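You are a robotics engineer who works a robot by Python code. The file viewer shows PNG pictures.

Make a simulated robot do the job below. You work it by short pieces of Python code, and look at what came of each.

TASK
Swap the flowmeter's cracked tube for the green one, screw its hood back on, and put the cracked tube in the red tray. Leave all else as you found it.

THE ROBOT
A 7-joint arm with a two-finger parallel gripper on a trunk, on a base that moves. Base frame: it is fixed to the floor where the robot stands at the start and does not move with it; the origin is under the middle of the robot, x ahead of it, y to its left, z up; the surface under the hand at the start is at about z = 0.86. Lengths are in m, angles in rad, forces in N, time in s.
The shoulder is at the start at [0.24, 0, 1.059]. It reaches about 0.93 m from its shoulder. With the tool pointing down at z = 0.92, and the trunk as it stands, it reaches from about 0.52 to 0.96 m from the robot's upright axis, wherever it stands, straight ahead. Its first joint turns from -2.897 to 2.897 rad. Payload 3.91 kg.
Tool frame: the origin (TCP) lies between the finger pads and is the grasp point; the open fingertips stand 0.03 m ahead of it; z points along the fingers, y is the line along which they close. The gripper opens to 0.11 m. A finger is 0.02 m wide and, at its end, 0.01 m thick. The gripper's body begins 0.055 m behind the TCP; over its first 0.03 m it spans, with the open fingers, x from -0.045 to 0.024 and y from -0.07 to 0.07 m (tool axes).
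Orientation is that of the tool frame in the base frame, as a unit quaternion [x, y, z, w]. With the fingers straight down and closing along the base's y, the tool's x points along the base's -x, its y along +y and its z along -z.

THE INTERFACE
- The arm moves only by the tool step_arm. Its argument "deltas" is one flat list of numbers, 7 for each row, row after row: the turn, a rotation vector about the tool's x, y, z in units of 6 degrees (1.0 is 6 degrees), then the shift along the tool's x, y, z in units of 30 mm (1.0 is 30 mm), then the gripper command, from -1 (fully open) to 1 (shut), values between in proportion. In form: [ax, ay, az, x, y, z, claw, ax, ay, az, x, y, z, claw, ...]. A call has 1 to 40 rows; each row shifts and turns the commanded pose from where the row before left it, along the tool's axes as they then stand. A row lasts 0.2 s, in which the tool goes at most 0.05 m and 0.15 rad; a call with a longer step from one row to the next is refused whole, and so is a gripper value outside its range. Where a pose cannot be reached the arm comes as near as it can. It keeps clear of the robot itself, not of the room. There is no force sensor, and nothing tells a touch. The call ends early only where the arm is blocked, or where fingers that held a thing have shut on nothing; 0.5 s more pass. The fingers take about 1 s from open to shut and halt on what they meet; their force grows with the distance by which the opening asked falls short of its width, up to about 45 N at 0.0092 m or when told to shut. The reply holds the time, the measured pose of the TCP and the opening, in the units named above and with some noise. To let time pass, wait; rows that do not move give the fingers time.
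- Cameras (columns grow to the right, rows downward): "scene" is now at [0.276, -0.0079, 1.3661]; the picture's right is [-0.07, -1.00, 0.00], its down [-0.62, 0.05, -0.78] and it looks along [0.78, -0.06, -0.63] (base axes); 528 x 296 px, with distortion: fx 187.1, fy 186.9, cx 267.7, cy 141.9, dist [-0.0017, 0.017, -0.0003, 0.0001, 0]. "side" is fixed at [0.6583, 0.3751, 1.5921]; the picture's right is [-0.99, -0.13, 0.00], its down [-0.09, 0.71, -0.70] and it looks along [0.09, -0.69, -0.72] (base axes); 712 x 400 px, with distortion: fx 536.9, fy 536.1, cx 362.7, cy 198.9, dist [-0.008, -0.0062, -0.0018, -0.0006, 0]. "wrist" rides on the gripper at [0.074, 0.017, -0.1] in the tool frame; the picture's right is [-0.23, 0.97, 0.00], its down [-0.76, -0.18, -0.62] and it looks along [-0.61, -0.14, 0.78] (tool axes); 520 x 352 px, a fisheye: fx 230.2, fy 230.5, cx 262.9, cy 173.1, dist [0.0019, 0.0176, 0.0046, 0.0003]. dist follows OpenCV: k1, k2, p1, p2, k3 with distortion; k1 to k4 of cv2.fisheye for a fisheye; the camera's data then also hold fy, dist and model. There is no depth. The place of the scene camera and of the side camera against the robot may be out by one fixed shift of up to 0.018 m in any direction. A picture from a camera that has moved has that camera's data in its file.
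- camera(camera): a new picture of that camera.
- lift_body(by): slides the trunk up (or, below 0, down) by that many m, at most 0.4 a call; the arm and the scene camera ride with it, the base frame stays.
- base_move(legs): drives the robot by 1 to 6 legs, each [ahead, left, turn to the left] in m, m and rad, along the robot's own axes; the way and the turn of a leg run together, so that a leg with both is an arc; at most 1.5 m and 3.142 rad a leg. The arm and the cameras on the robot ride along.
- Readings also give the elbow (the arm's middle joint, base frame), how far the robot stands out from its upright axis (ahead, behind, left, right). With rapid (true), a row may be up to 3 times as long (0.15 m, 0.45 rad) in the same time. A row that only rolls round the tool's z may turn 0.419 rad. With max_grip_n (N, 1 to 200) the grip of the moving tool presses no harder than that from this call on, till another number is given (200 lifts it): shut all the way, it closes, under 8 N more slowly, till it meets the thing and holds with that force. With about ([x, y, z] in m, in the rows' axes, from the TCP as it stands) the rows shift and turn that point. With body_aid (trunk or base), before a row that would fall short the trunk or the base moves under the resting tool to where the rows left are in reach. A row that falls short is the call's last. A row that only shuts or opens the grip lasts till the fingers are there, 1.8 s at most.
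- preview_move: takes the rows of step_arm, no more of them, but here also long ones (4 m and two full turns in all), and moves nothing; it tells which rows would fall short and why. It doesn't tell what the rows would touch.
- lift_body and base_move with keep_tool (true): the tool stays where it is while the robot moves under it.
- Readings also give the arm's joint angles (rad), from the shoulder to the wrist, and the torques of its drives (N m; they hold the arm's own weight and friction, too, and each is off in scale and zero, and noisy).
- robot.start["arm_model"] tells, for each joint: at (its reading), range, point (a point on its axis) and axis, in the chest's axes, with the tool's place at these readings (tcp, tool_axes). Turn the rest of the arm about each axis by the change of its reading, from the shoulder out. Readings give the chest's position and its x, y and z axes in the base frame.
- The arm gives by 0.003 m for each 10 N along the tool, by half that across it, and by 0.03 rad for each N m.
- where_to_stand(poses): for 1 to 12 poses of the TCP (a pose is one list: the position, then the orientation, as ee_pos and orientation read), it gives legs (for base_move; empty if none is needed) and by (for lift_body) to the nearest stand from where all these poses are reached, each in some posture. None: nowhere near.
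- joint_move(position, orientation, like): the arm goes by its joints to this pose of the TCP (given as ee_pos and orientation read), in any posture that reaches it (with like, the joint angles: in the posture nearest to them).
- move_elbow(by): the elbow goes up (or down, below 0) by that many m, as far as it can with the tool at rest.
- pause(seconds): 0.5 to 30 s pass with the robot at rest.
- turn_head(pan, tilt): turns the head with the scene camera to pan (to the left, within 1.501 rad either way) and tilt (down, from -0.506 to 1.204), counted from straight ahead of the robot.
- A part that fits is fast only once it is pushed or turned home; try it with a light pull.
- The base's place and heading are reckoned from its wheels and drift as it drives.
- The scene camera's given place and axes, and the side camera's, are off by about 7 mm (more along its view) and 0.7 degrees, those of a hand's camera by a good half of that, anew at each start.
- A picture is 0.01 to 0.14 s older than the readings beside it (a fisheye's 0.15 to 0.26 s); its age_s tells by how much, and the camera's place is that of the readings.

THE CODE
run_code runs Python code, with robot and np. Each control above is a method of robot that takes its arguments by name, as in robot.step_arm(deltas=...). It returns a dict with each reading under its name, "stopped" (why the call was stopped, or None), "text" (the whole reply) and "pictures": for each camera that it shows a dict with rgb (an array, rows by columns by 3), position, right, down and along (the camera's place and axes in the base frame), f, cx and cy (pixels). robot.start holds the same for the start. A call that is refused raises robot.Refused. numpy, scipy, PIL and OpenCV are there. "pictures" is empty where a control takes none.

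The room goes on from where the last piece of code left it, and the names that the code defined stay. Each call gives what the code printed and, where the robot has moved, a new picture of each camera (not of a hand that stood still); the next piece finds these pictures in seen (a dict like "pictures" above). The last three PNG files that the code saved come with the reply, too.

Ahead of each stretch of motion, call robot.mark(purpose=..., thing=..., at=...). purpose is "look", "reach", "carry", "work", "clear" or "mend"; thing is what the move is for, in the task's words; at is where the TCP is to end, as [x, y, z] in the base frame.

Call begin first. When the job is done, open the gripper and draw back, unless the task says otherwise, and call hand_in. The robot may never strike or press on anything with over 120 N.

Request:
begin()

```text
The code runs in /workdir/runs/start0.
time: 0.0
ee_pos: [0.536, -0.1476, 1.2092]
orientation: [0.0, 1.0, 0.001, 0.0]
grip_width: 0.1102
joint angles: [-0.653, 2.035, 0.864, 1.866, 0.85, 2.011, 1.587]
joint torques: [0.8, 10.93, -5.47, -3.43, 0.04, 0.13, -0.15]
elbow: [0.5034, 0.168, 1.24]
trunk travel left (down, up): [-0.574, 0.108]
robot x, y, heading: [-0.0017, 0.0011, -0.003]
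stands out: [0.595, 0.34, 0.34, 0.34]
chest position: [0.1395, 0.0001, 1.0594]
chest axes: [[1.0, 0.0, 0.0], [0.0, 1.0, 0.0], [0.0, 0.0, 1.0]]
head pan, tilt: [-0.075, 0.675]
at 0 s; pictures: scene, wrist, side
```

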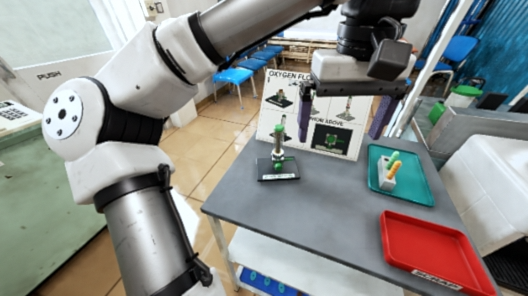

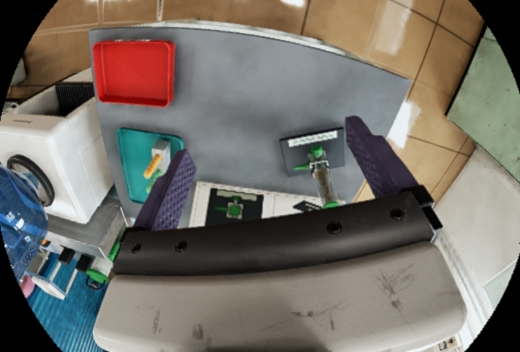

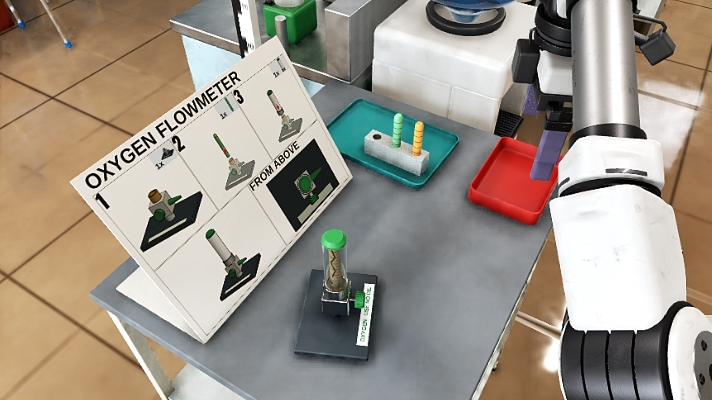

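```python
from PIL import Image
import cv2, os
S=robot.start
print(S.keys())
print(S['arm_model'])
for k,p in S['pictures'].items():
    print(k,{a:b for a,b in p.items() if a!='rgb'})
def crop(p,box,sc,name):
    im=Image.fromarray(np.asarray(p['rgb']).astype(np.uint8)).crop(box)
    im=im.resize((im.width*sc,im.height*sc),Image.BICUBIC); im.save(name)
P=S['pictures']
crop(P['side'],(60,25,370,350),4,'a.png')
crop(P['side'],(280,210,400,370),7,'b.png')
crop(P['side'],(320,85,570,235),5,'c.png')
```

```text
dict_keys(['stopped', 'text', 'time', 'ee_pos', 'orientation', 'grip_width', 'joint angles', 'joint torques', 'elbow', 'trunk travel left (down, up)', 'robot x, y, heading', 'stands out', 'chest position', 'chest axes', 'head pan, tilt', 'pictures', 'arm_model'])
{'at': [-0.65293, 2.0347, 0.86376, 1.86593, 0.85015, 2.00992, 1.5872], 'range': [[-2.86234, 2.86234], [-1.15192, 2.16421], [-2.56563, 2.56563], [0.03491, 2.56563], [-2.86234, 2.86234], [-2.00713, 2.00713], [-3.00197, 3.00197]], 'point': [[0.1, 0.0, 0.1], [0.1, 0.0, 0.0], [0.1767, 0.0587, 0.0483], [0.3639, 0.1681, 0.1816], [0.3919, 0.0741, 0.2517], [0.3954, -0.1474, 0.3559], [0.3954, -0.1474, 0.2859]], 'axis': [[0.0, 0.0, -1.0], [0.6075, -0.7943, 0.0], [0.7103, 0.5433, 0.4475], [0.6649, -0.3092, -0.68], [0.0144, -0.9048, 0.4255], [0.9999, 0.0159, -0.0001], [-0.0001, -0.0004, -1.0]], 'slides': [False, False, False, False, False, False, False], 'tcp': [0.3954, -0.1474, 0.1509], 'tool_axes': [[-1.0, 0.0005, 0.0001], [0.0005, 1.0, -0.0004], [-0.0001, -0.0004, -1.0]]}
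scene {'position': array([ 0.276 , -0.0079,  1.3661]), 'right': array([-0.0749, -0.9972,  0.    ]), 'down': array([-0.6234,  0.0468, -0.7805]), 'along': array([ 0.7783, -0.0585, -0.6252]), 'f': 187.1, 'cx': 267.7, 'cy': 141.9, 'fy': 186.9, 'dist': array([-0.0017,  0.017 , -0.0003,  0.0001,  0.    ]), 'model': 'radial', 'age_s': 0.047}
wrist {'position': array([ 0.4612, -0.1301,  1.3112]), 'right': array([2.273e-01, 9.738e-01, 6.000e-04]), 'down': array([ 0.7609, -0.178 ,  0.624 ]), 'along': array([ 0.6079, -0.1414, -0.7813]), 'f': 230.2, 'cx': 262.9, 'cy': 173.1, 'fy': 230.5, 'dist': array([0.0019, 0.0176, 0.0046, 0.0003]), 'model': 'fisheye', 'age_s': 0.225}
side {'position': array([0.6583, 0.3751, 1.5921]), 'right': array([-0.9917, -0.1285,  0.    ]), 'down': array([-0.092 ,  0.7101, -0.6981]), 'along': array([ 0.0897, -0.6923, -0.716 ]), 'f': 536.9, 'cx': 362.7, 'cy': 198.9, 'fy': 536.1, 'dist': array([-0.008 , -0.0062, -0.0018, -0.0006,  0.    ]), 'model': 'radial', 'age_s': 0.124}
at 0 s; pictures: a.png, b.png, c.png
```

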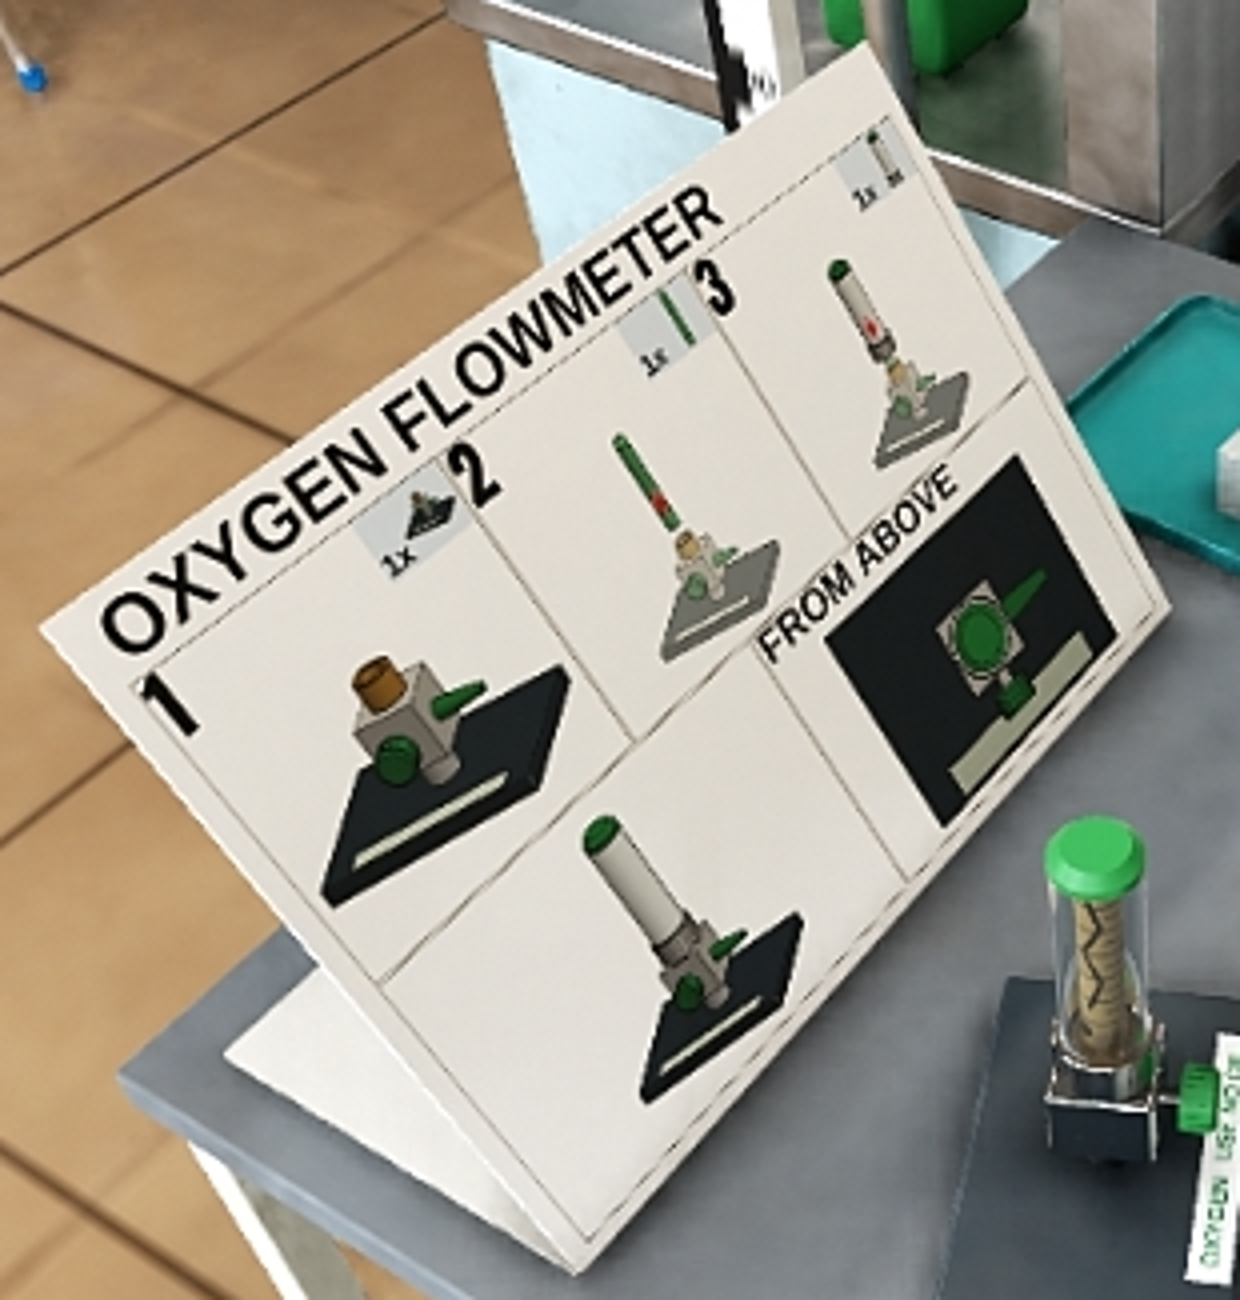

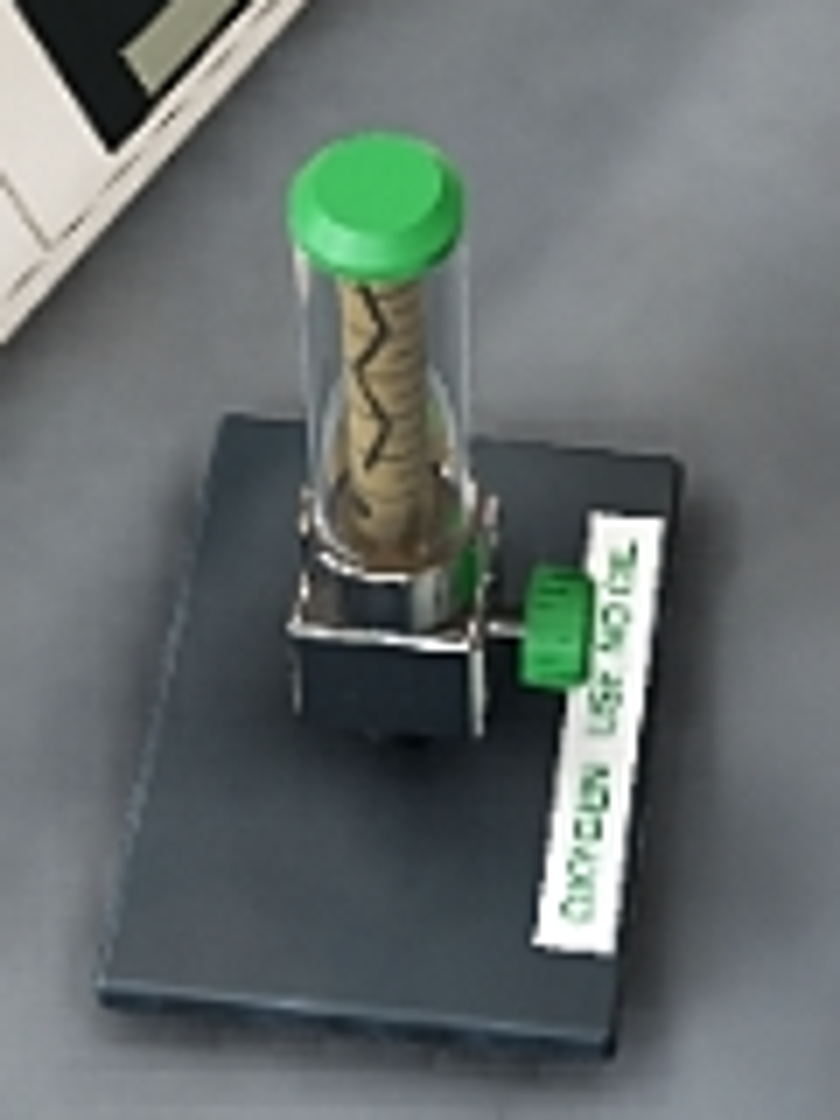

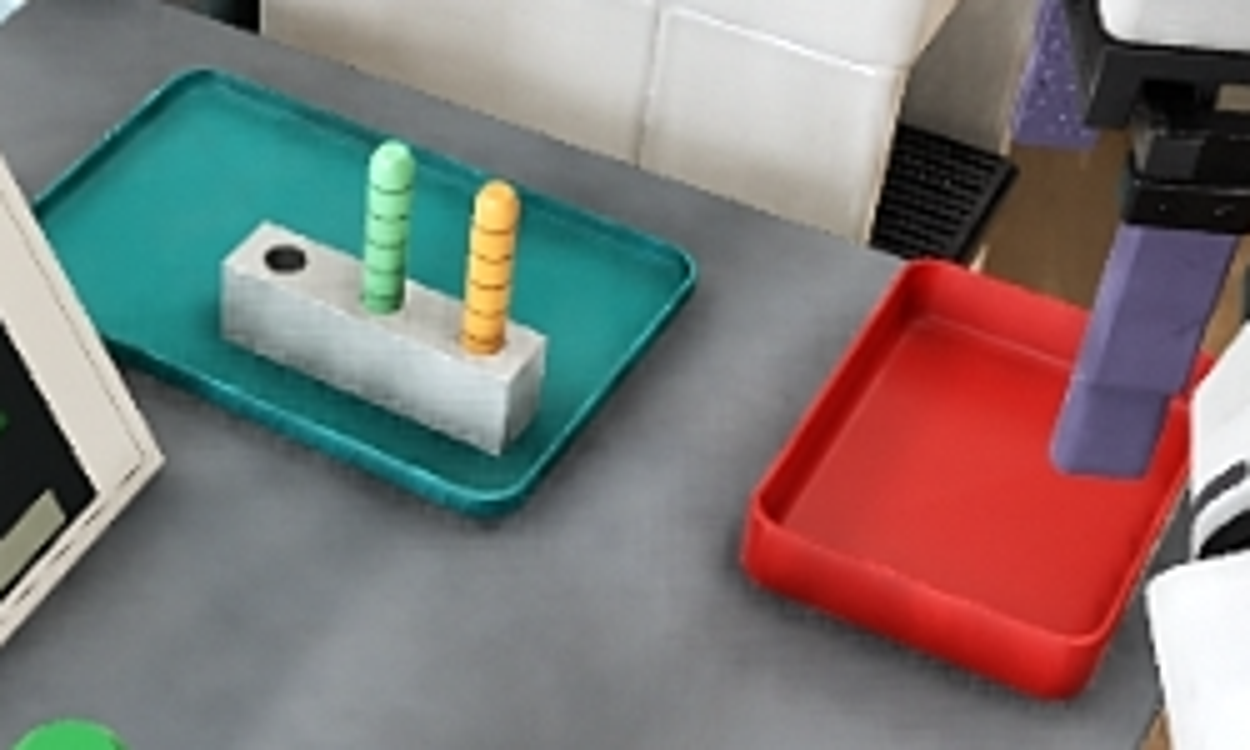

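```python
crop(P['scene'],(245,60,385,200),8,'a.png')
crop(P['scene'],(355,130,505,296),7,'b.png')
crop(P['wrist'],(270,115,370,215),10,'c.png')
```

```text
at 0 s; pictures: a.png, b.png, c.png
```

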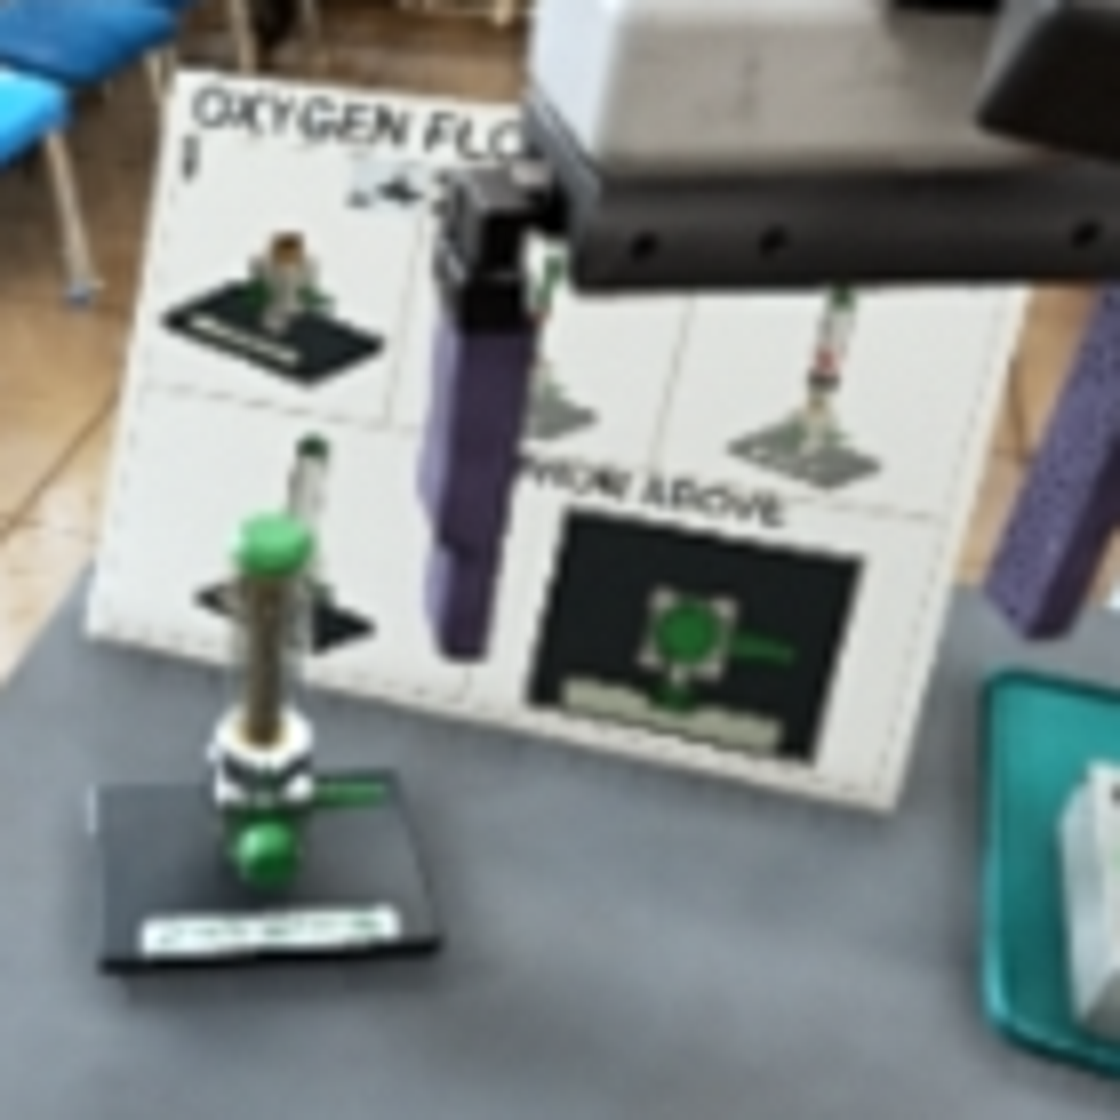

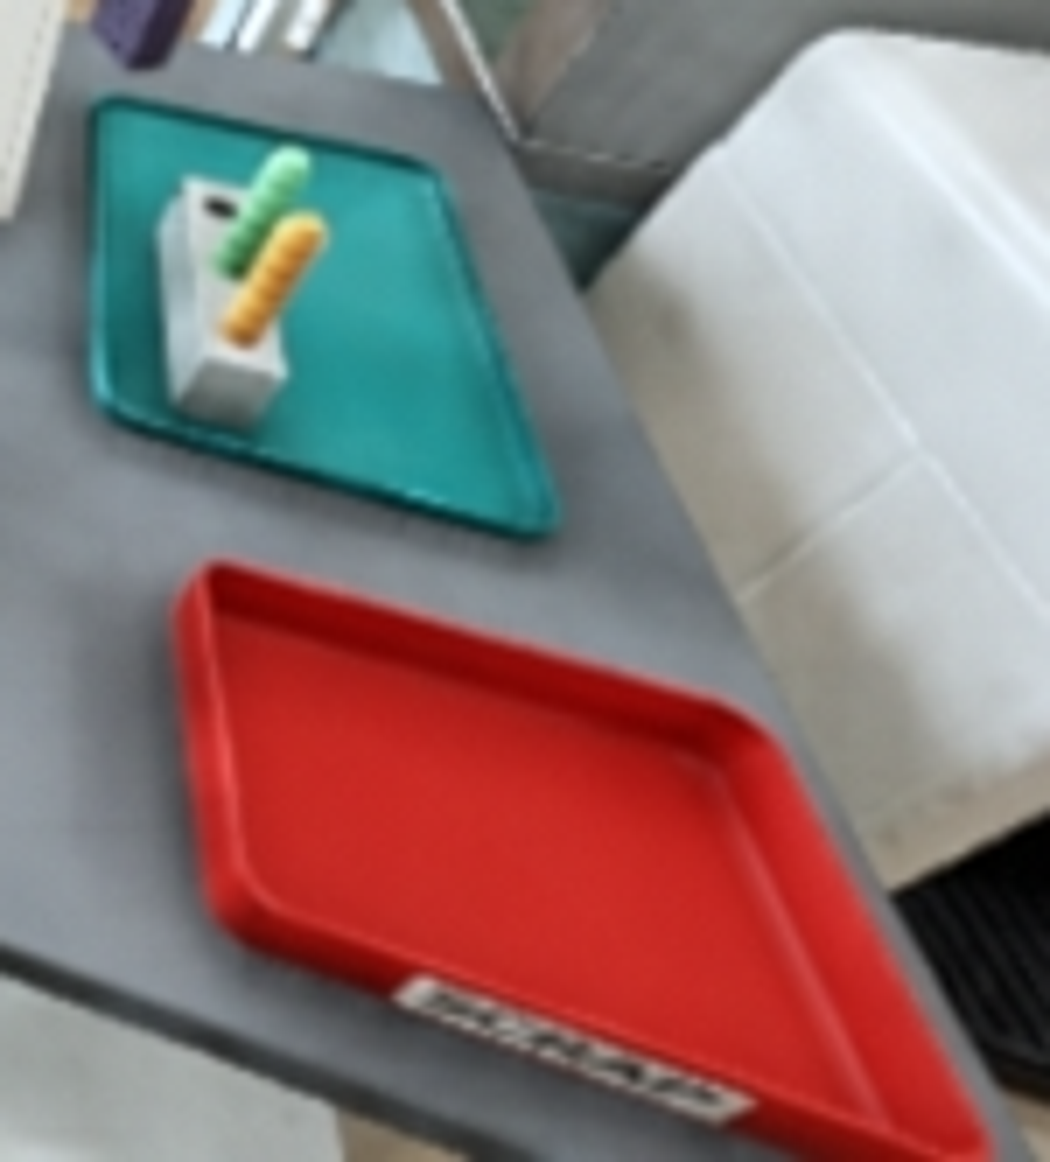

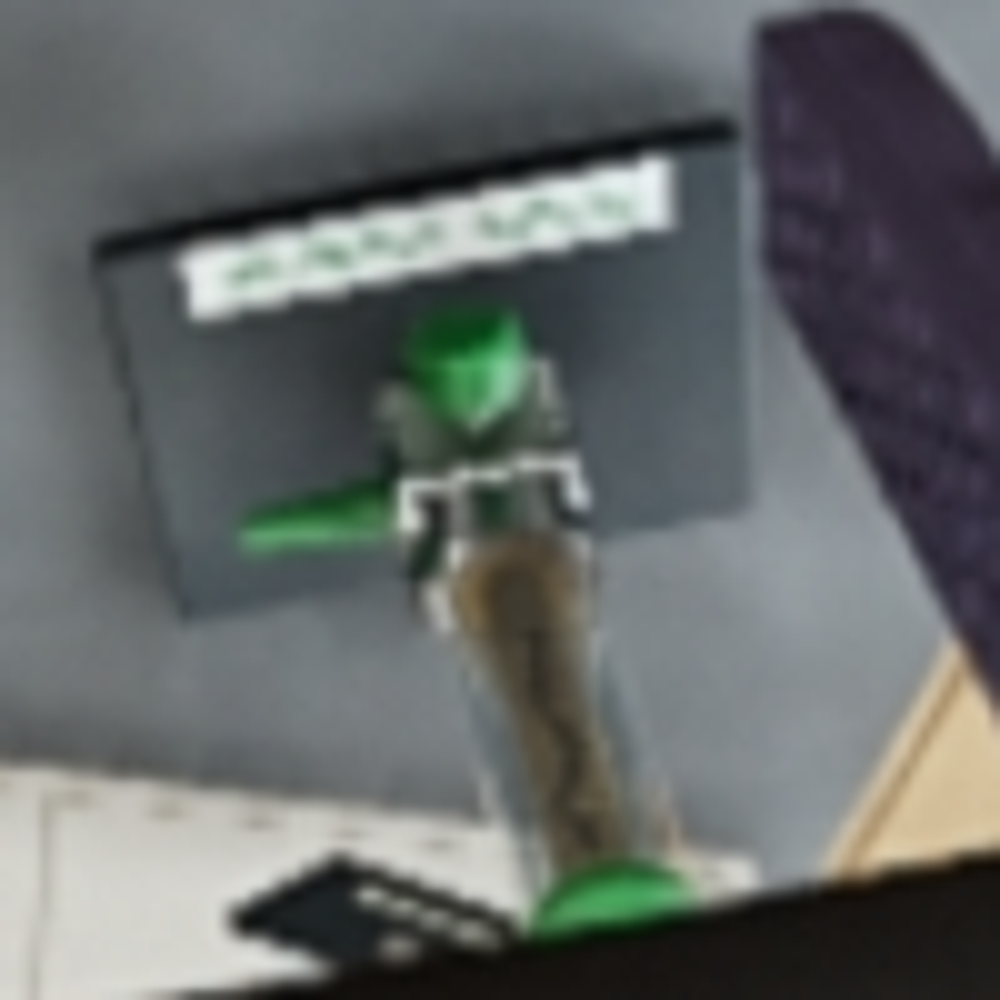

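```python
from scipy.spatial.transform import Rotation as Rot
from scipy.optimize import least_squares
np.set_printoptions(precision=4,suppress=True,linewidth=160)
def KM(p): return np.array([[p['f'],0,p['cx']],[0,p.get('fy',p['f']),p['cy']],[0,0,1.]])
def RM(p):
    R=np.array([p['right'],p['down'],p['along']]).T
    u,s,vt=np.linalg.svd(R); return u@vt
def ray(p,uv):
    a=np.array(uv,float).reshape(1,1,2)
    if p['model']=='fisheye': n=cv2.fisheye.undistortPoints(a,KM(p),np.array(p['dist'],float))
    else: n=cv2.undistortPoints(a,KM(p),np.array(p['dist'],float))
    d=RM(p)@np.array([*n.ravel(),1]); return d/np.linalg.norm(d)
def proj(p,X):
    X=np.atleast_2d(np.array(X,float)); c=(X-p['position'])@RM(p)
    if p['model']=='fisheye':
        r=np.hypot(c[:,0],c[:,1]); th=np.arctan2(r,c[:,2]); k=p['dist']
        td=th*(1+k[0]*th**2+k[1]*th**4+k[2]*th**6+k[3]*th**8)
        s=td/np.maximum(r,1e-12)
        o=np.c_[p['f']*s*c[:,0]+p['cx'],p['fy']*s*c[:,1]+p['cy']]
    else:
        x=c[:,0]/c[:,2]; y=c[:,1]/c[:,2]; k1,k2,p1,p2,k3=p['dist']; r2=x*x+y*y
        g=1+k1*r2+k2*r2**2+k3*r2**3
        xd=x*g+2*p1*x*y+p2*(r2+2*x*x); yd=y*g+p1*(r2+2*y*y)+2*p2*x*y
        o=np.c_[p['f']*xd+p['cx'],p['fy']*yd+p['cy']]
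    return o if len(o)>1 else o[0]
def onz(p,uv,z):
    d=ray(p,uv); return p['position']+d*(z-p['position'][2])/d[2]
def tri(obs):
    A=np.zeros((3,3));b=np.zeros(3)
    for p,uv in obs:
        d=ray(p,uv);M=np.eye(3)-np.outer(d,d);A+=M;b+=M@p['position']
    X=np.linalg.solve(A,b)
    return X,[np.round(proj(p,X)-uv,1) for p,uv in obs]
def U(x0,y0,sc,X,Y): return np.array([x0+X/sc-.5,y0+Y/sc-.5])
sd,sn,wr=P['side'],P['scene'],P['wrist']
print('hoodtop',tri([(sd,U(280,210,7,378,182)),(sn,U(245,60,8,275,535))]))
print('plate near-left',tri([(sd,U(280,210,7,612,1040)),(sn,U(245,60,8,100,960)),(wr,U(270,115,10,742,138))]))
print('plate near-right',tri([(sd,U(280,210,7,682,458)),(sn,U(245,60,8,440,938)),(wr,U(270,115,10,95,265))]))
print('plate far-right',tri([(sd,U(280,210,7,224,413)),(sn,U(245,60,8,398,770)),(wr,U(270,115,10,185,622))]))
print('plate far-left',tri([(sd,U(280,210,7,98,990)),(sn,U(245,60,8,92,785)),(wr,U(270,115,10,752,508))]))
print('green top',tri([(sd,U(320,85,5,392,160)),(sn,U(355,130,7,290,163))]))
print('orange top',tri([(sd,U(320,85,5,497,200)),(sn,U(355,130,7,308,230))]))
print('hole',tri([(sd,U(320,85,5,285,258)),(sn,U(355,130,7,220,208))]))
print('sign corners',tri([(sd,U(60,25,4,40,625)),(sn,U(245,60,8,177,72))]),tri([(sd,U(60,25,4,577,1274)),(sn,U(245,60,8,85,637))]),tri([(sd,U(60,25,4,1172,608)),(sn,U(245,60,8,893,812))]))
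crop(wr,(80,25,220,215),6,'a.png')
```

```text
hoodtop (array([ 0.7561, -0.0804,  1.0423]), [array([0.4, 1.8]), array([ 0.5, -0.6])])
plate near-left (array([ 0.7065, -0.0044,  0.8675]), [array([-3.6, -1.3]), array([ 0.3, -2.7]), array([-0. , -6.4])])
plate near-right (array([ 0.7073, -0.1524,  0.8701]), [array([-2.6, -0.5]), array([ 0.1, -3. ]), array([-0.5, -6.4])])
plate far-right (array([ 0.8151, -0.152 ,  0.8693]), [array([-1.3, -0.4]), array([-0.4, -2.5]), array([-1.2, -4.7])])
plate far-left (array([ 0.8152, -0.0036,  0.8659]), [array([-2.8, -1.8]), array([ 0.3, -1.8]), array([ 0.3, -4.8])])
green top (array([ 0.6979, -0.4596,  0.96  ]), [array([0.1, 1.9]), array([ 0.9, -0.8])])
orange top (array([ 0.6564, -0.4418,  0.9588]), [array([0.1, 1.9]), array([ 0.9, -0.8])])
hole (array([ 0.7402, -0.4805,  0.8896]), [array([0.2, 2.2]), array([ 1. , -0.9])])
sign corners (array([ 1.0943, -0.0667,  1.1137]), [array([0.4, 2.4]), array([ 0.4, -0.6])]) (array([ 0.9526, -0.0037,  0.8452]), [array([0.6, 2.1]), array([ 0.5, -0.5])]) (array([ 0.7784, -0.3979,  0.8486]), [array([0.3, 2. ]), array([ 0.8, -0.8])])
at 0 s; pictures: a.png
```

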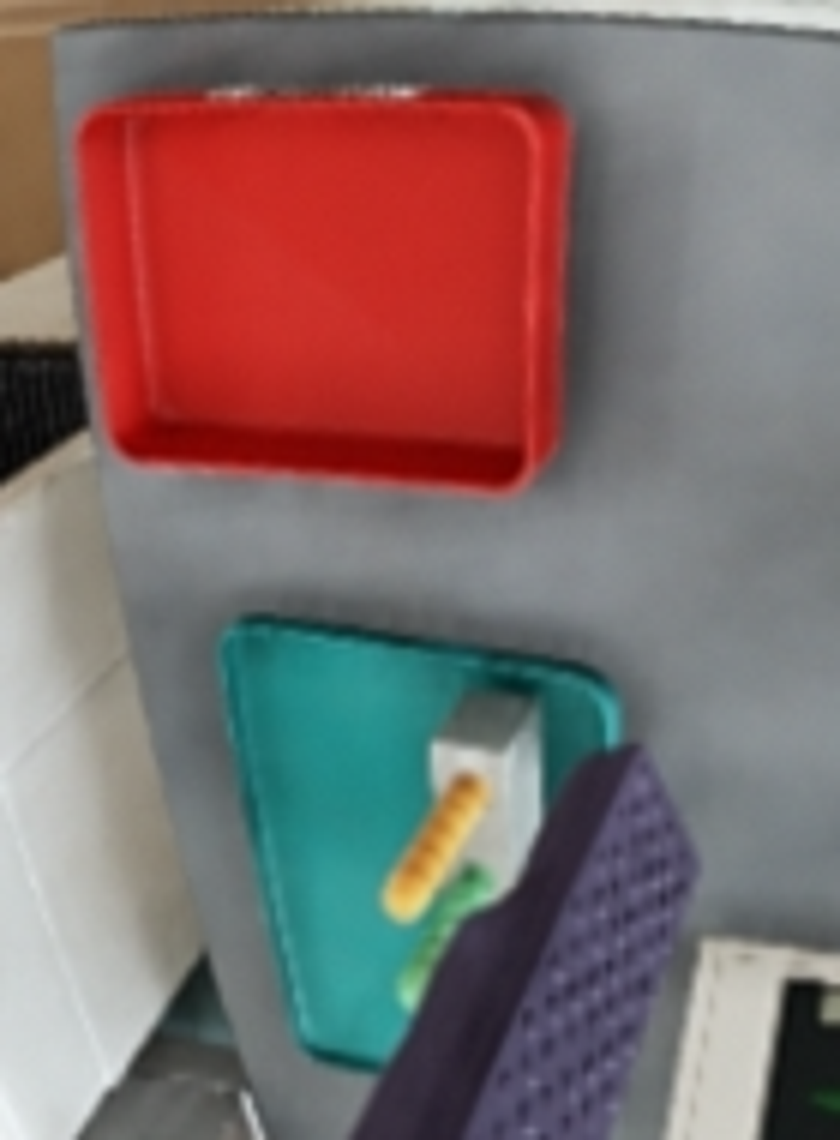

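```python
AM=S['arm_model']
def fk(q,chest):
    R=np.eye(3);t=np.zeros(3)
    for i in range(7):
        Ri=Rot.from_rotvec(np.array(AM['axis'][i])/np.linalg.norm(AM['axis'][i])*(q[i]-AM['at'][i])).as_matrix();p=np.array(AM['point'][i])
        t=t+R@(p-Ri@p);R=R@Ri
    return np.array(chest)+R@np.array(AM['tcp'])+t, R@np.array(AM['tool_axes']).T
R0=np.diag([-1.,1,-1])
def RY(deg): return Rot.from_euler('z',deg,degrees=True).as_matrix()@R0   # yaw, ccw from above
def G(w): return float(np.clip(1-2*w/0.11,-1,1))
def rows_from(p,R,path):
    out=[]
    for (p2,R2,g) in path:
        out+=list(Rot.from_matrix(R.T@R2).as_rotvec()/np.radians(6))+list(R.T@(np.array(p2)-p)/0.03)+[g]
        p,R=np.array(p2),R2
    return [float(x) for x in out]
cur={'p':np.array(S['ee_pos']),'R':Rot.from_quat(S['orientation']).as_matrix(),'g':-1.}
def lin(p0,y0,p1,y1,n,g=-1):
    return [(np.array(p0)+(np.array(p1)-np.array(p0))*k/n,RY(y0+(y1-y0)*k/n),g) for k in range(1,n+1)]
H=np.array([0.756,-0.08,1.03])
for y0 in (-90,-120,-150):
    path=lin(cur['p'],0,H+[0,0,.09],y0,6)+lin(H+[0,0,.09],y0,H,y0,2)+lin(H,y0,H,y0+360,24)
    r=robot.preview_move(deltas=rows_from(cur['p'],cur['R'],path)); print(y0,r['text'])
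path=lin(cur['p'],0,H+[0,0,.09],0,6)+lin(H+[0,0,.09],0,H+[0,0,.25],0,16)
r=robot.preview_move(deltas=rows_from(cur['p'],cur['R'],path)); print(r)
r=robot.camera(camera='side'); print(r['text'], r.keys())
```

```text
-90 would fall short: row 5, 6, 7, 8, 9, 10, 11 (row 5: joint 6, 7 at its end (1 is at the shoulder); short by 0.042 m and 0.279 rad; another posture of the arm reaches the last pose; with body_aid the robot looks for a place from which the rows are in reach)
-120 would fall short: row 4, 5, 6, 7, 8, 9, 10, 11, 12, 13 (row 4: joint 6, 7 at its end (1 is at the shoulder); short by 0.033 m and 0.279 rad; another posture of the arm reaches the last pose; with body_aid the robot looks for a place from which the rows are in reach)
-150 would fall short: row 3, 4, 5, 6, 7, 8, 9, 10, 11, 12, 13, 14, 15 (row 3: joint 6, 7 at its end (1 is at the shoulder); short by 0.014 m and 0.14 rad; another posture of the arm reaches the last pose; with body_aid the robot looks for a place from which the rows are in reach)
{'stopped': None, 'text': 'would fall short: row 18, 19, 20, 21, 22 (row 18: joint 2, 6 at its end (1 is at the shoulder); short by 0.01 m and 0.0 rad; the last pose is in reach with the trunk moved by 0.05 m; with body_aid the robot looks for a place from which the rows are in reach)', 'would fall short': 'row 18, 19, 20, 21, 22 (row 18: joint 2, 6 at its end (1 is at the shoulder); short by 0.01 m and 0.0 rad; the last pose is in reach with the trunk moved by 0.05 m; with body_aid the robot looks for a place from which the rows are in reach)', 'pictures': {}}
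taken dict_keys(['stopped', 'text', 'taken', 'pictures'])
at 0 s; pictures: scene, wrist, side
```

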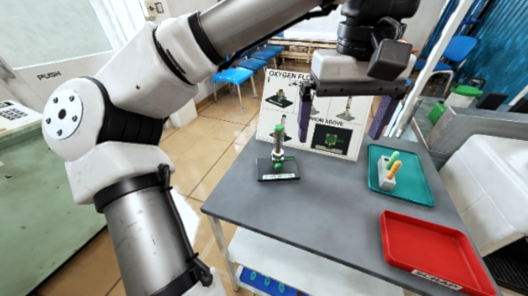

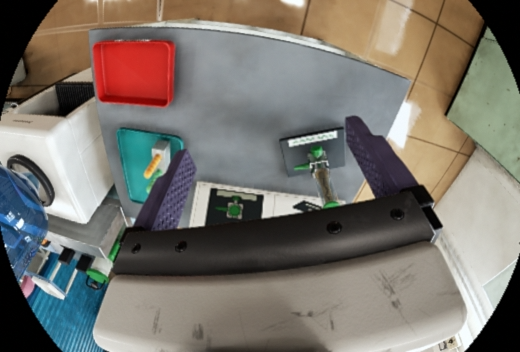

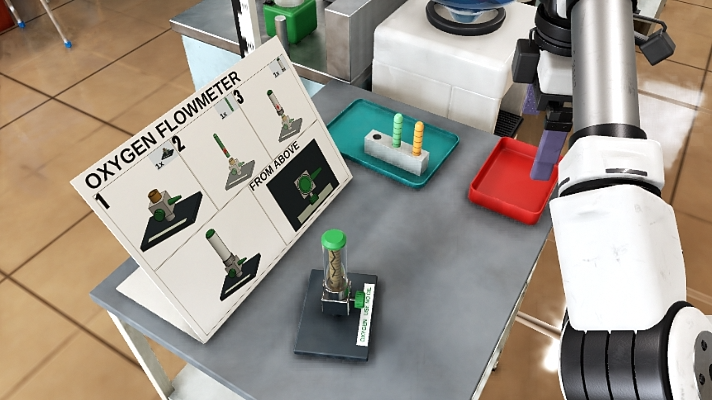

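```python
for y0 in (-30,-40,-50,-60,-70):
    path=lin(cur['p'],0,H+[0,0,.09],y0,6)+lin(H+[0,0,.09],y0,H,y0,2)+lin(H,y0,H,y0+360,24)
    r=robot.preview_move(deltas=rows_from(cur['p'],cur['R'],path)); print(y0,r['text'][:200])
def snap(cam,n=6):
    ps=[robot.camera(camera=cam)['pictures'][cam] for i in range(n)]
    p=dict(ps[-1]); p['rgb']=np.mean([np.asarray(q['rgb'],float) for q in ps],0)
    for k in('position','right','down','along'): p[k]=np.mean([q[k] for q in ps],0)
    p['sd']=np.std([q['position'] for q in ps],0)
    return p
def snaps(n=6): return {c:snap(c,n) for c in('side','scene','wrist')}
V={}
V[0]=snaps(8)
for c in V[0]: print(c,V[0][c]['position'],V[0][c]['sd'],V[0][c]['along'])
def crop(p,box,sc,name,pts=None,gam=1.0,lines=None):
    a=np.clip(np.asarray(p['rgb'],float),0,255)/255
    im=Image.fromarray((a**gam*255).astype(np.uint8)).crop(box)
    im=np.array(im.resize((im.width*sc,im.height*sc),Image.LANCZOS))
    f=lambda uv:(int(round((uv[0]+.5-box[0])*sc)),int(round((uv[1]+.5-box[1])*sc)))
    if pts is not None:
        for uv in np.atleast_2d(pts): cv2.circle(im,f(uv),2,(255,0,255),-1)
    if lines is not None:
        for L in lines: cv2.polylines(im,[np.array([f(uv) for uv in L],np.int32)],False,(255,0,255),1,cv2.LINE_AA)
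    if name: Image.fromarray(im).save(name)
    return im
crop(V[0]['wrist'],(60,0,460,260),4,'a.png',gam=.8)
crop(V[0]['side'],(460,40,600,230),6,'b.png',gam=.8)
crop(V[0]['scene'],(190,50,510,296),5,'c.png',gam=.8);
```

```text
-30 would fall short: row 31, 32 (row 31: joint 2, 7 at its end (1 is at the shoulder); short by 0.002 m and 0.175 rad; another posture of the arm reaches the last pose; with body_aid the robot looks for 
-40 would fall short: row 32 (row 32: joint 2, 7 at its end (1 is at the shoulder); short by 0.001 m and 0.279 rad; another posture of the arm reaches the last pose; with body_aid the robot looks for a pl
-50 would fall short: row 6, 32 (row 6: joint 6, 7 at its end (1 is at the shoulder); short by 0.006 m and 0.017 rad; another posture of the arm reaches the last pose; with body_aid the robot looks for a 
-60 would fall short: row 6, 7, 8, 9 (row 6: joint 6, 7 at its end (1 is at the shoulder); short by 0.032 m and 0.14 rad; another posture of the arm reaches the last pose; with body_aid the robot looks fo
-70 would fall short: row 5, 6, 7, 8, 9 (row 5: joint 6, 7 at its end (1 is at the shoulder); short by 0.011 m and 0.052 rad; another posture of the arm reaches the last pose; with body_aid the robot look
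side [0.6583 0.3751 1.5921] [0. 0. 0.] [ 0.0897 -0.6923 -0.716 ]
scene [ 0.276  -0.0079  1.3661] [0. 0. 0.] [ 0.7783 -0.0585 -0.6252]
wrist [ 0.4612 -0.1301  1.3112] [0. 0. 0.] [ 0.6079 -0.1414 -0.7813]
at 0 s; pictures: scene, wrist, side, a.png, b.png, c.png
```

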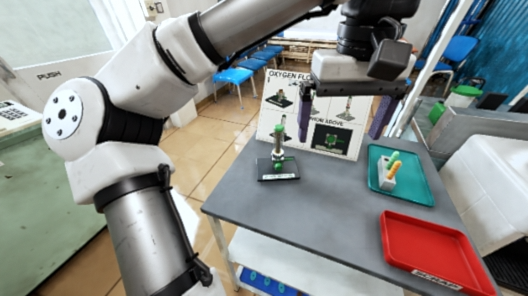

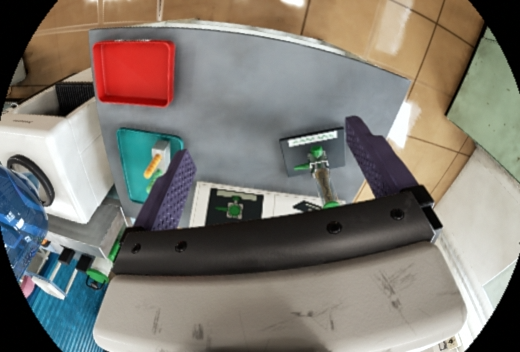

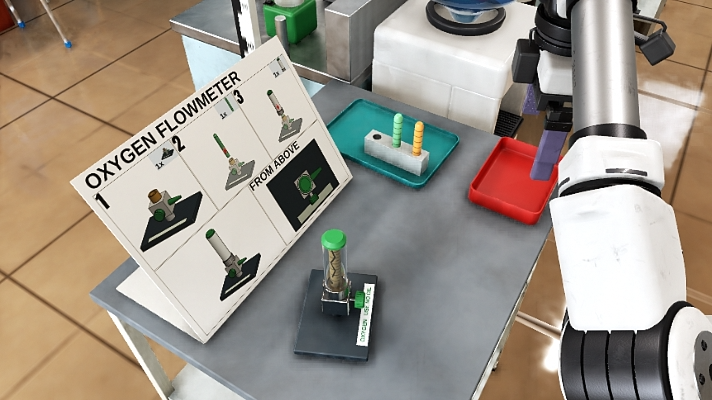

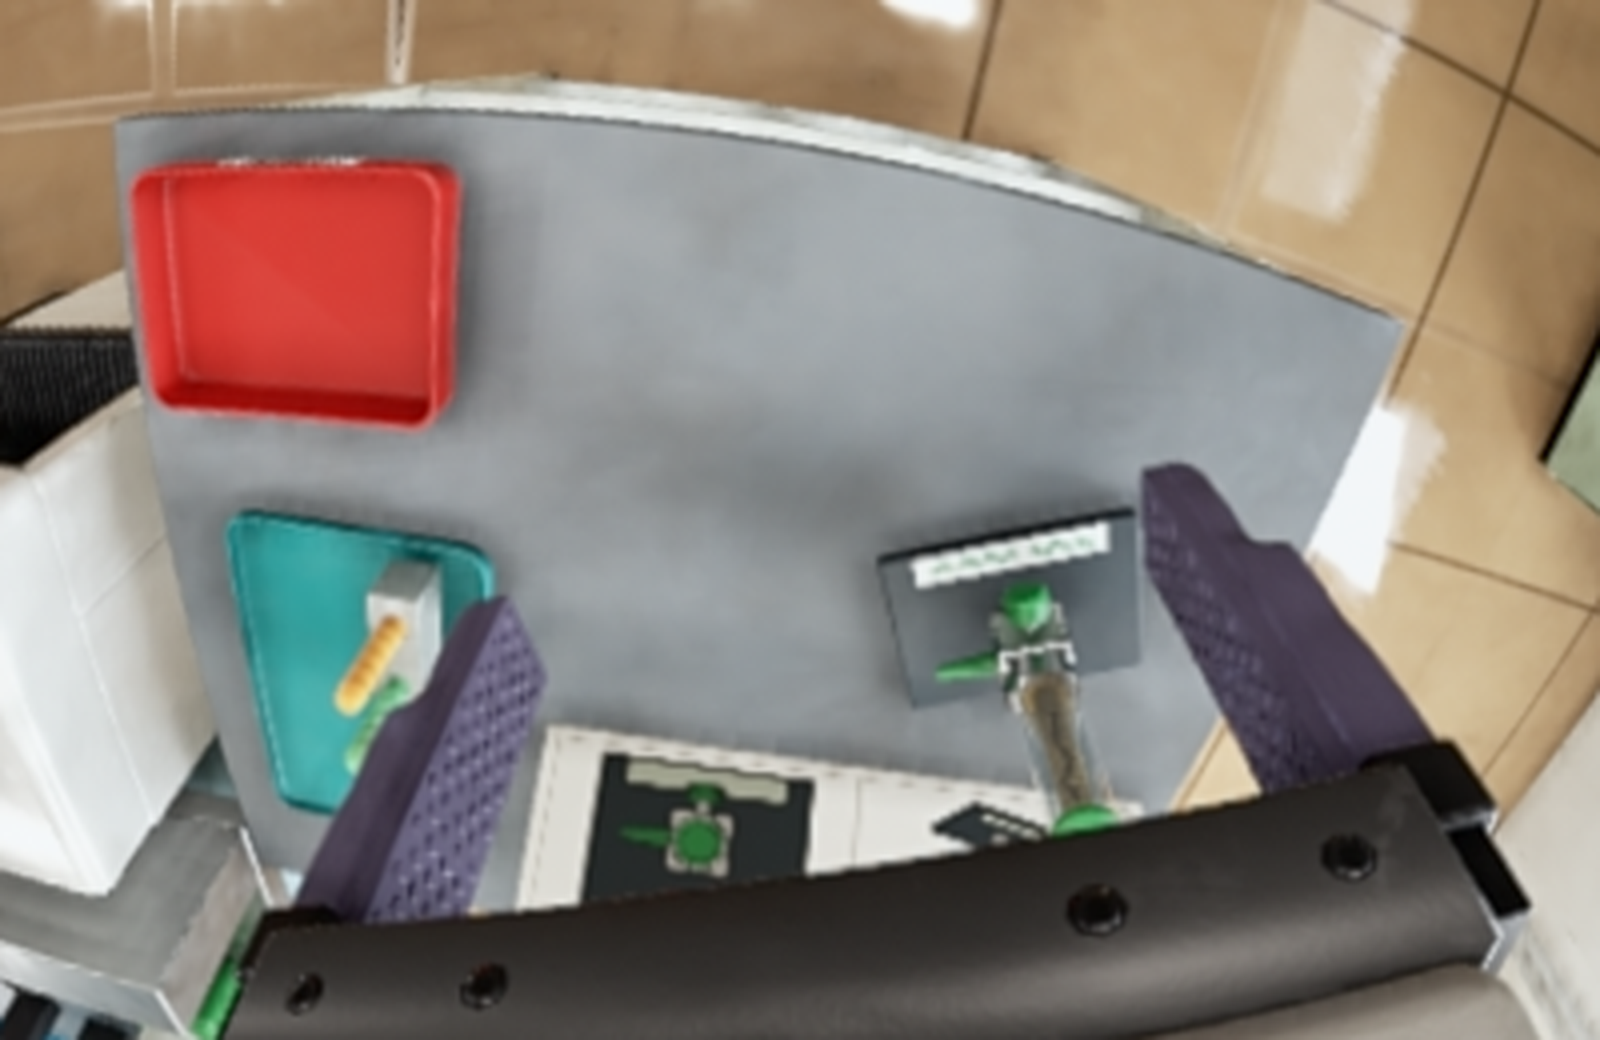

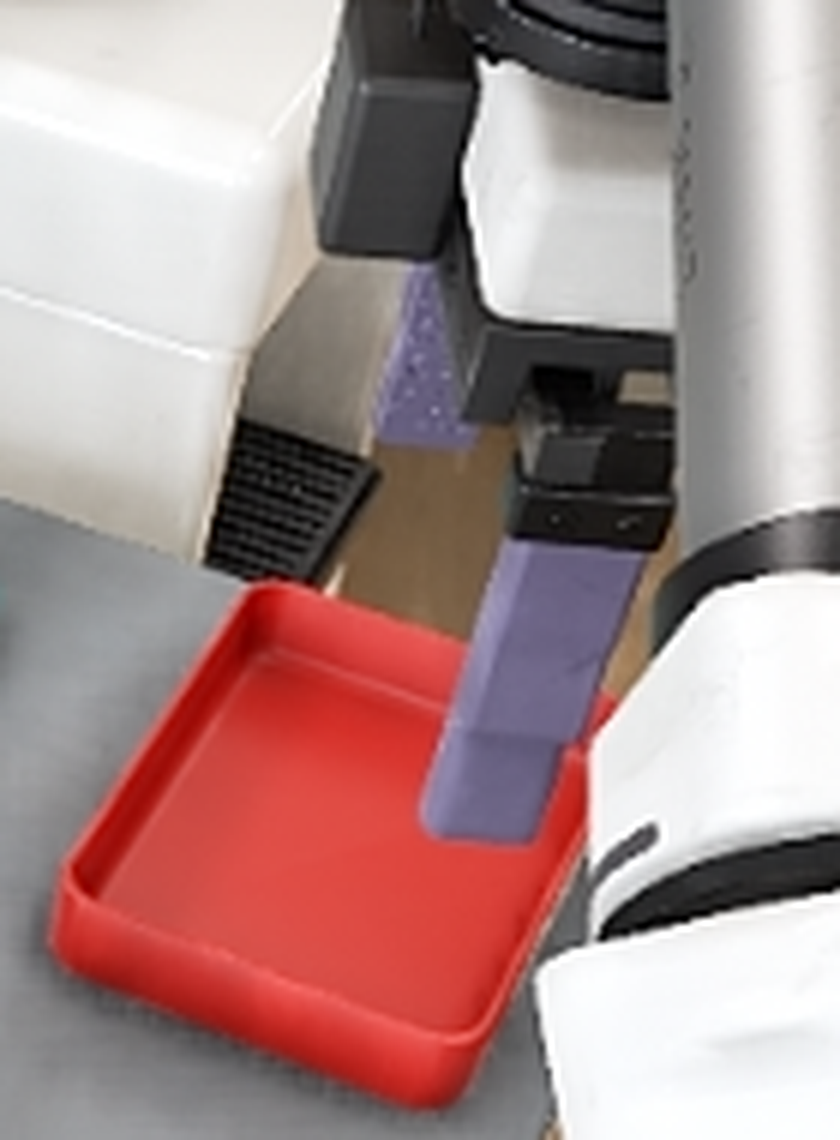

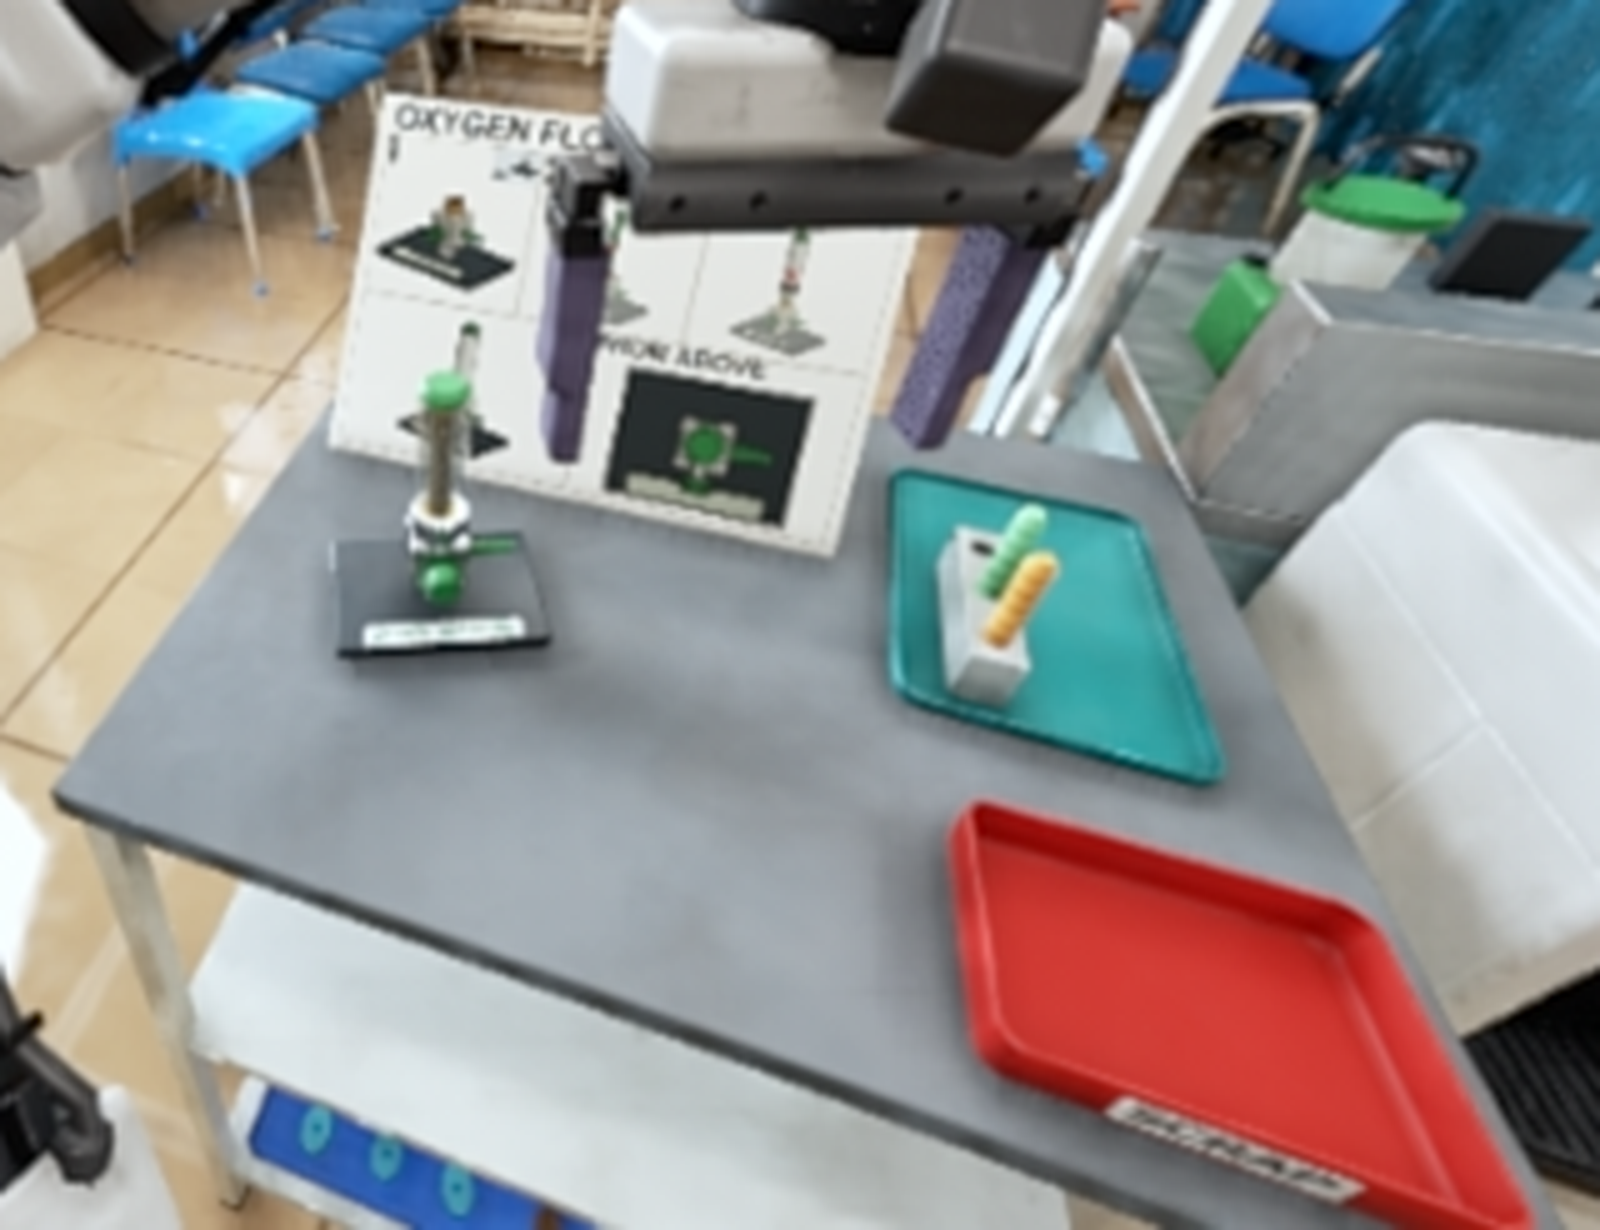

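```python
cur={'p':np.array(S['ee_pos']),'R':Rot.from_quat(S['orientation']).as_matrix(),'g':-1.,'yaw':0.}
LOG=[]
def yaw_of(R): 
    M=R@R0.T; return np.degrees(np.arctan2(M[1,0],M[0,0]))
def show(r):
    R=Rot.from_quat(r['orientation']).as_matrix()
    print('t',r['time'],'stop',r['stopped'],'pos',r['ee_pos'],'err mm',np.round((np.array(r['ee_pos'])-cur['p'])*1e3,1),'yaw %.2f'%yaw_of(R),'zaxis',R[:,2],'w',r['grip_width'])
    print('  q',r['joint angles'],'tau',r['joint torques'],'chest',r['chest position'],'base',r['robot x, y, heading'])
def run(path,yaw=None,**kw):
    global last
    r=robot.step_arm(deltas=rows_from(cur['p'],cur['R'],path),**kw)
    cur['p'],cur['R'],cur['g']=np.array(path[-1][0]),path[-1][1],path[-1][2]
    if yaw is not None: cur['yaw']=yaw
    last=r; LOG.append({k:v for k,v in r.items() if k!='pictures'}); LOG[-1]['cmd']=cur['p'].copy(); show(r)
    if r['stopped'] or 'short' in r['text']: print(r['text'])
    return r
def ease(n,a=0.3):
    t=np.linspace(0,1,2001); v=np.minimum(1,np.minimum(t,1-t)/a); v=0.5-0.5*np.cos(np.pi*v); s=np.cumsum(v); s/=s[-1]
    return np.interp(np.arange(1,n+1)/n,t,s)
def plan(wps,yaw=None,g=None,v=0.035,w=7.5,rad=0.03,nmin=3,yw=(0,1),gw=(0,1)):
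    pts=[cur['p']]+[np.array(x,float) for x in wps]
    yaw=cur['yaw'] if yaw is None else yaw; g=cur['g'] if g is None else g
    D=[pts[0]]
    for i in range(1,len(pts)-1):
        a,b,c=pts[i-1],pts[i],pts[i+1]; la,lc=np.linalg.norm(a-b),np.linalg.norm(c-b)
        ra=min(rad,la*(.5 if i>1 else 1)); rc=min(rad,lc*(.5 if i<len(pts)-2 else 1))
        A=b+(a-b)/la*ra; C=b+(c-b)/lc*rc
        D+=[(1-t)**2*A+2*t*(1-t)*b+t*t*C for t in np.linspace(0,1,15)]
    D=np.array(D+[pts[-1]]); L=np.r_[0,np.cumsum(np.linalg.norm(np.diff(D,axis=0),axis=1)+1e-9)]
    m=max(L[-1]/v,abs(yaw-cur['yaw'])/w); n=max(nmin,int(np.ceil(m+min(m,2.5)))); s=ease(n,min(.5,2.5/n))
    fr=lambda u,ab: float(np.clip((u-ab[0])/(ab[1]-ab[0]),0,1))
    return [(np.array([np.interp(u*L[-1],L,D[:,k]) for k in range(3)]),RY(cur['yaw']+(yaw-cur['yaw'])*fr(u,yw)),cur['g']+(g-cur['g'])*fr(u,gw)) for u in s],yaw
def go(wps,yaw=None,g=None,kw={},**k):
    path,yaw=plan(wps,yaw,g,**k)
    pv=robot.preview_move(deltas=rows_from(cur['p'],cur['R'],path))
    if 'row' in str(pv.get('would fall short','')) and 'no row' not in str(pv.get('would fall short','')):
        print('NOT MOVED',pv['text']); return None
    return run(path,yaw,**kw)
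def rec(i,n=5):
    V[i]=snaps(n); V[i]['r']=LOG[-1]
V[0]['r']={k:v for k,v in S.items() if k!='pictures'}
robot.mark(purpose='reach',thing="flowmeter's hood",at=[0.75,-0.08,1.105])
r=go([[0.75,-0.08,1.105]],yaw=-40,g=G(0.07))
if r: rec(1)
```

```text
t 2.4 stop None pos [0.7482, -0.0789, 1.1039] err mm [-1.8  1.1 -1.1] yaw -39.99 zaxis [ 0.0024 -0.0051 -1.    ] w 0.0711
  q [-0.658, 1.897, 1.251, 1.515, 1.243, 1.887, 2.876] tau [0.69, 15.35, -7.71, -1.29, 0.12, 0.0, -0.18] chest [0.1395, 0.0001, 1.0591] base [-0.0017, 0.0011, -0.003]
at 2 s; pictures: scene, wrist, side
```

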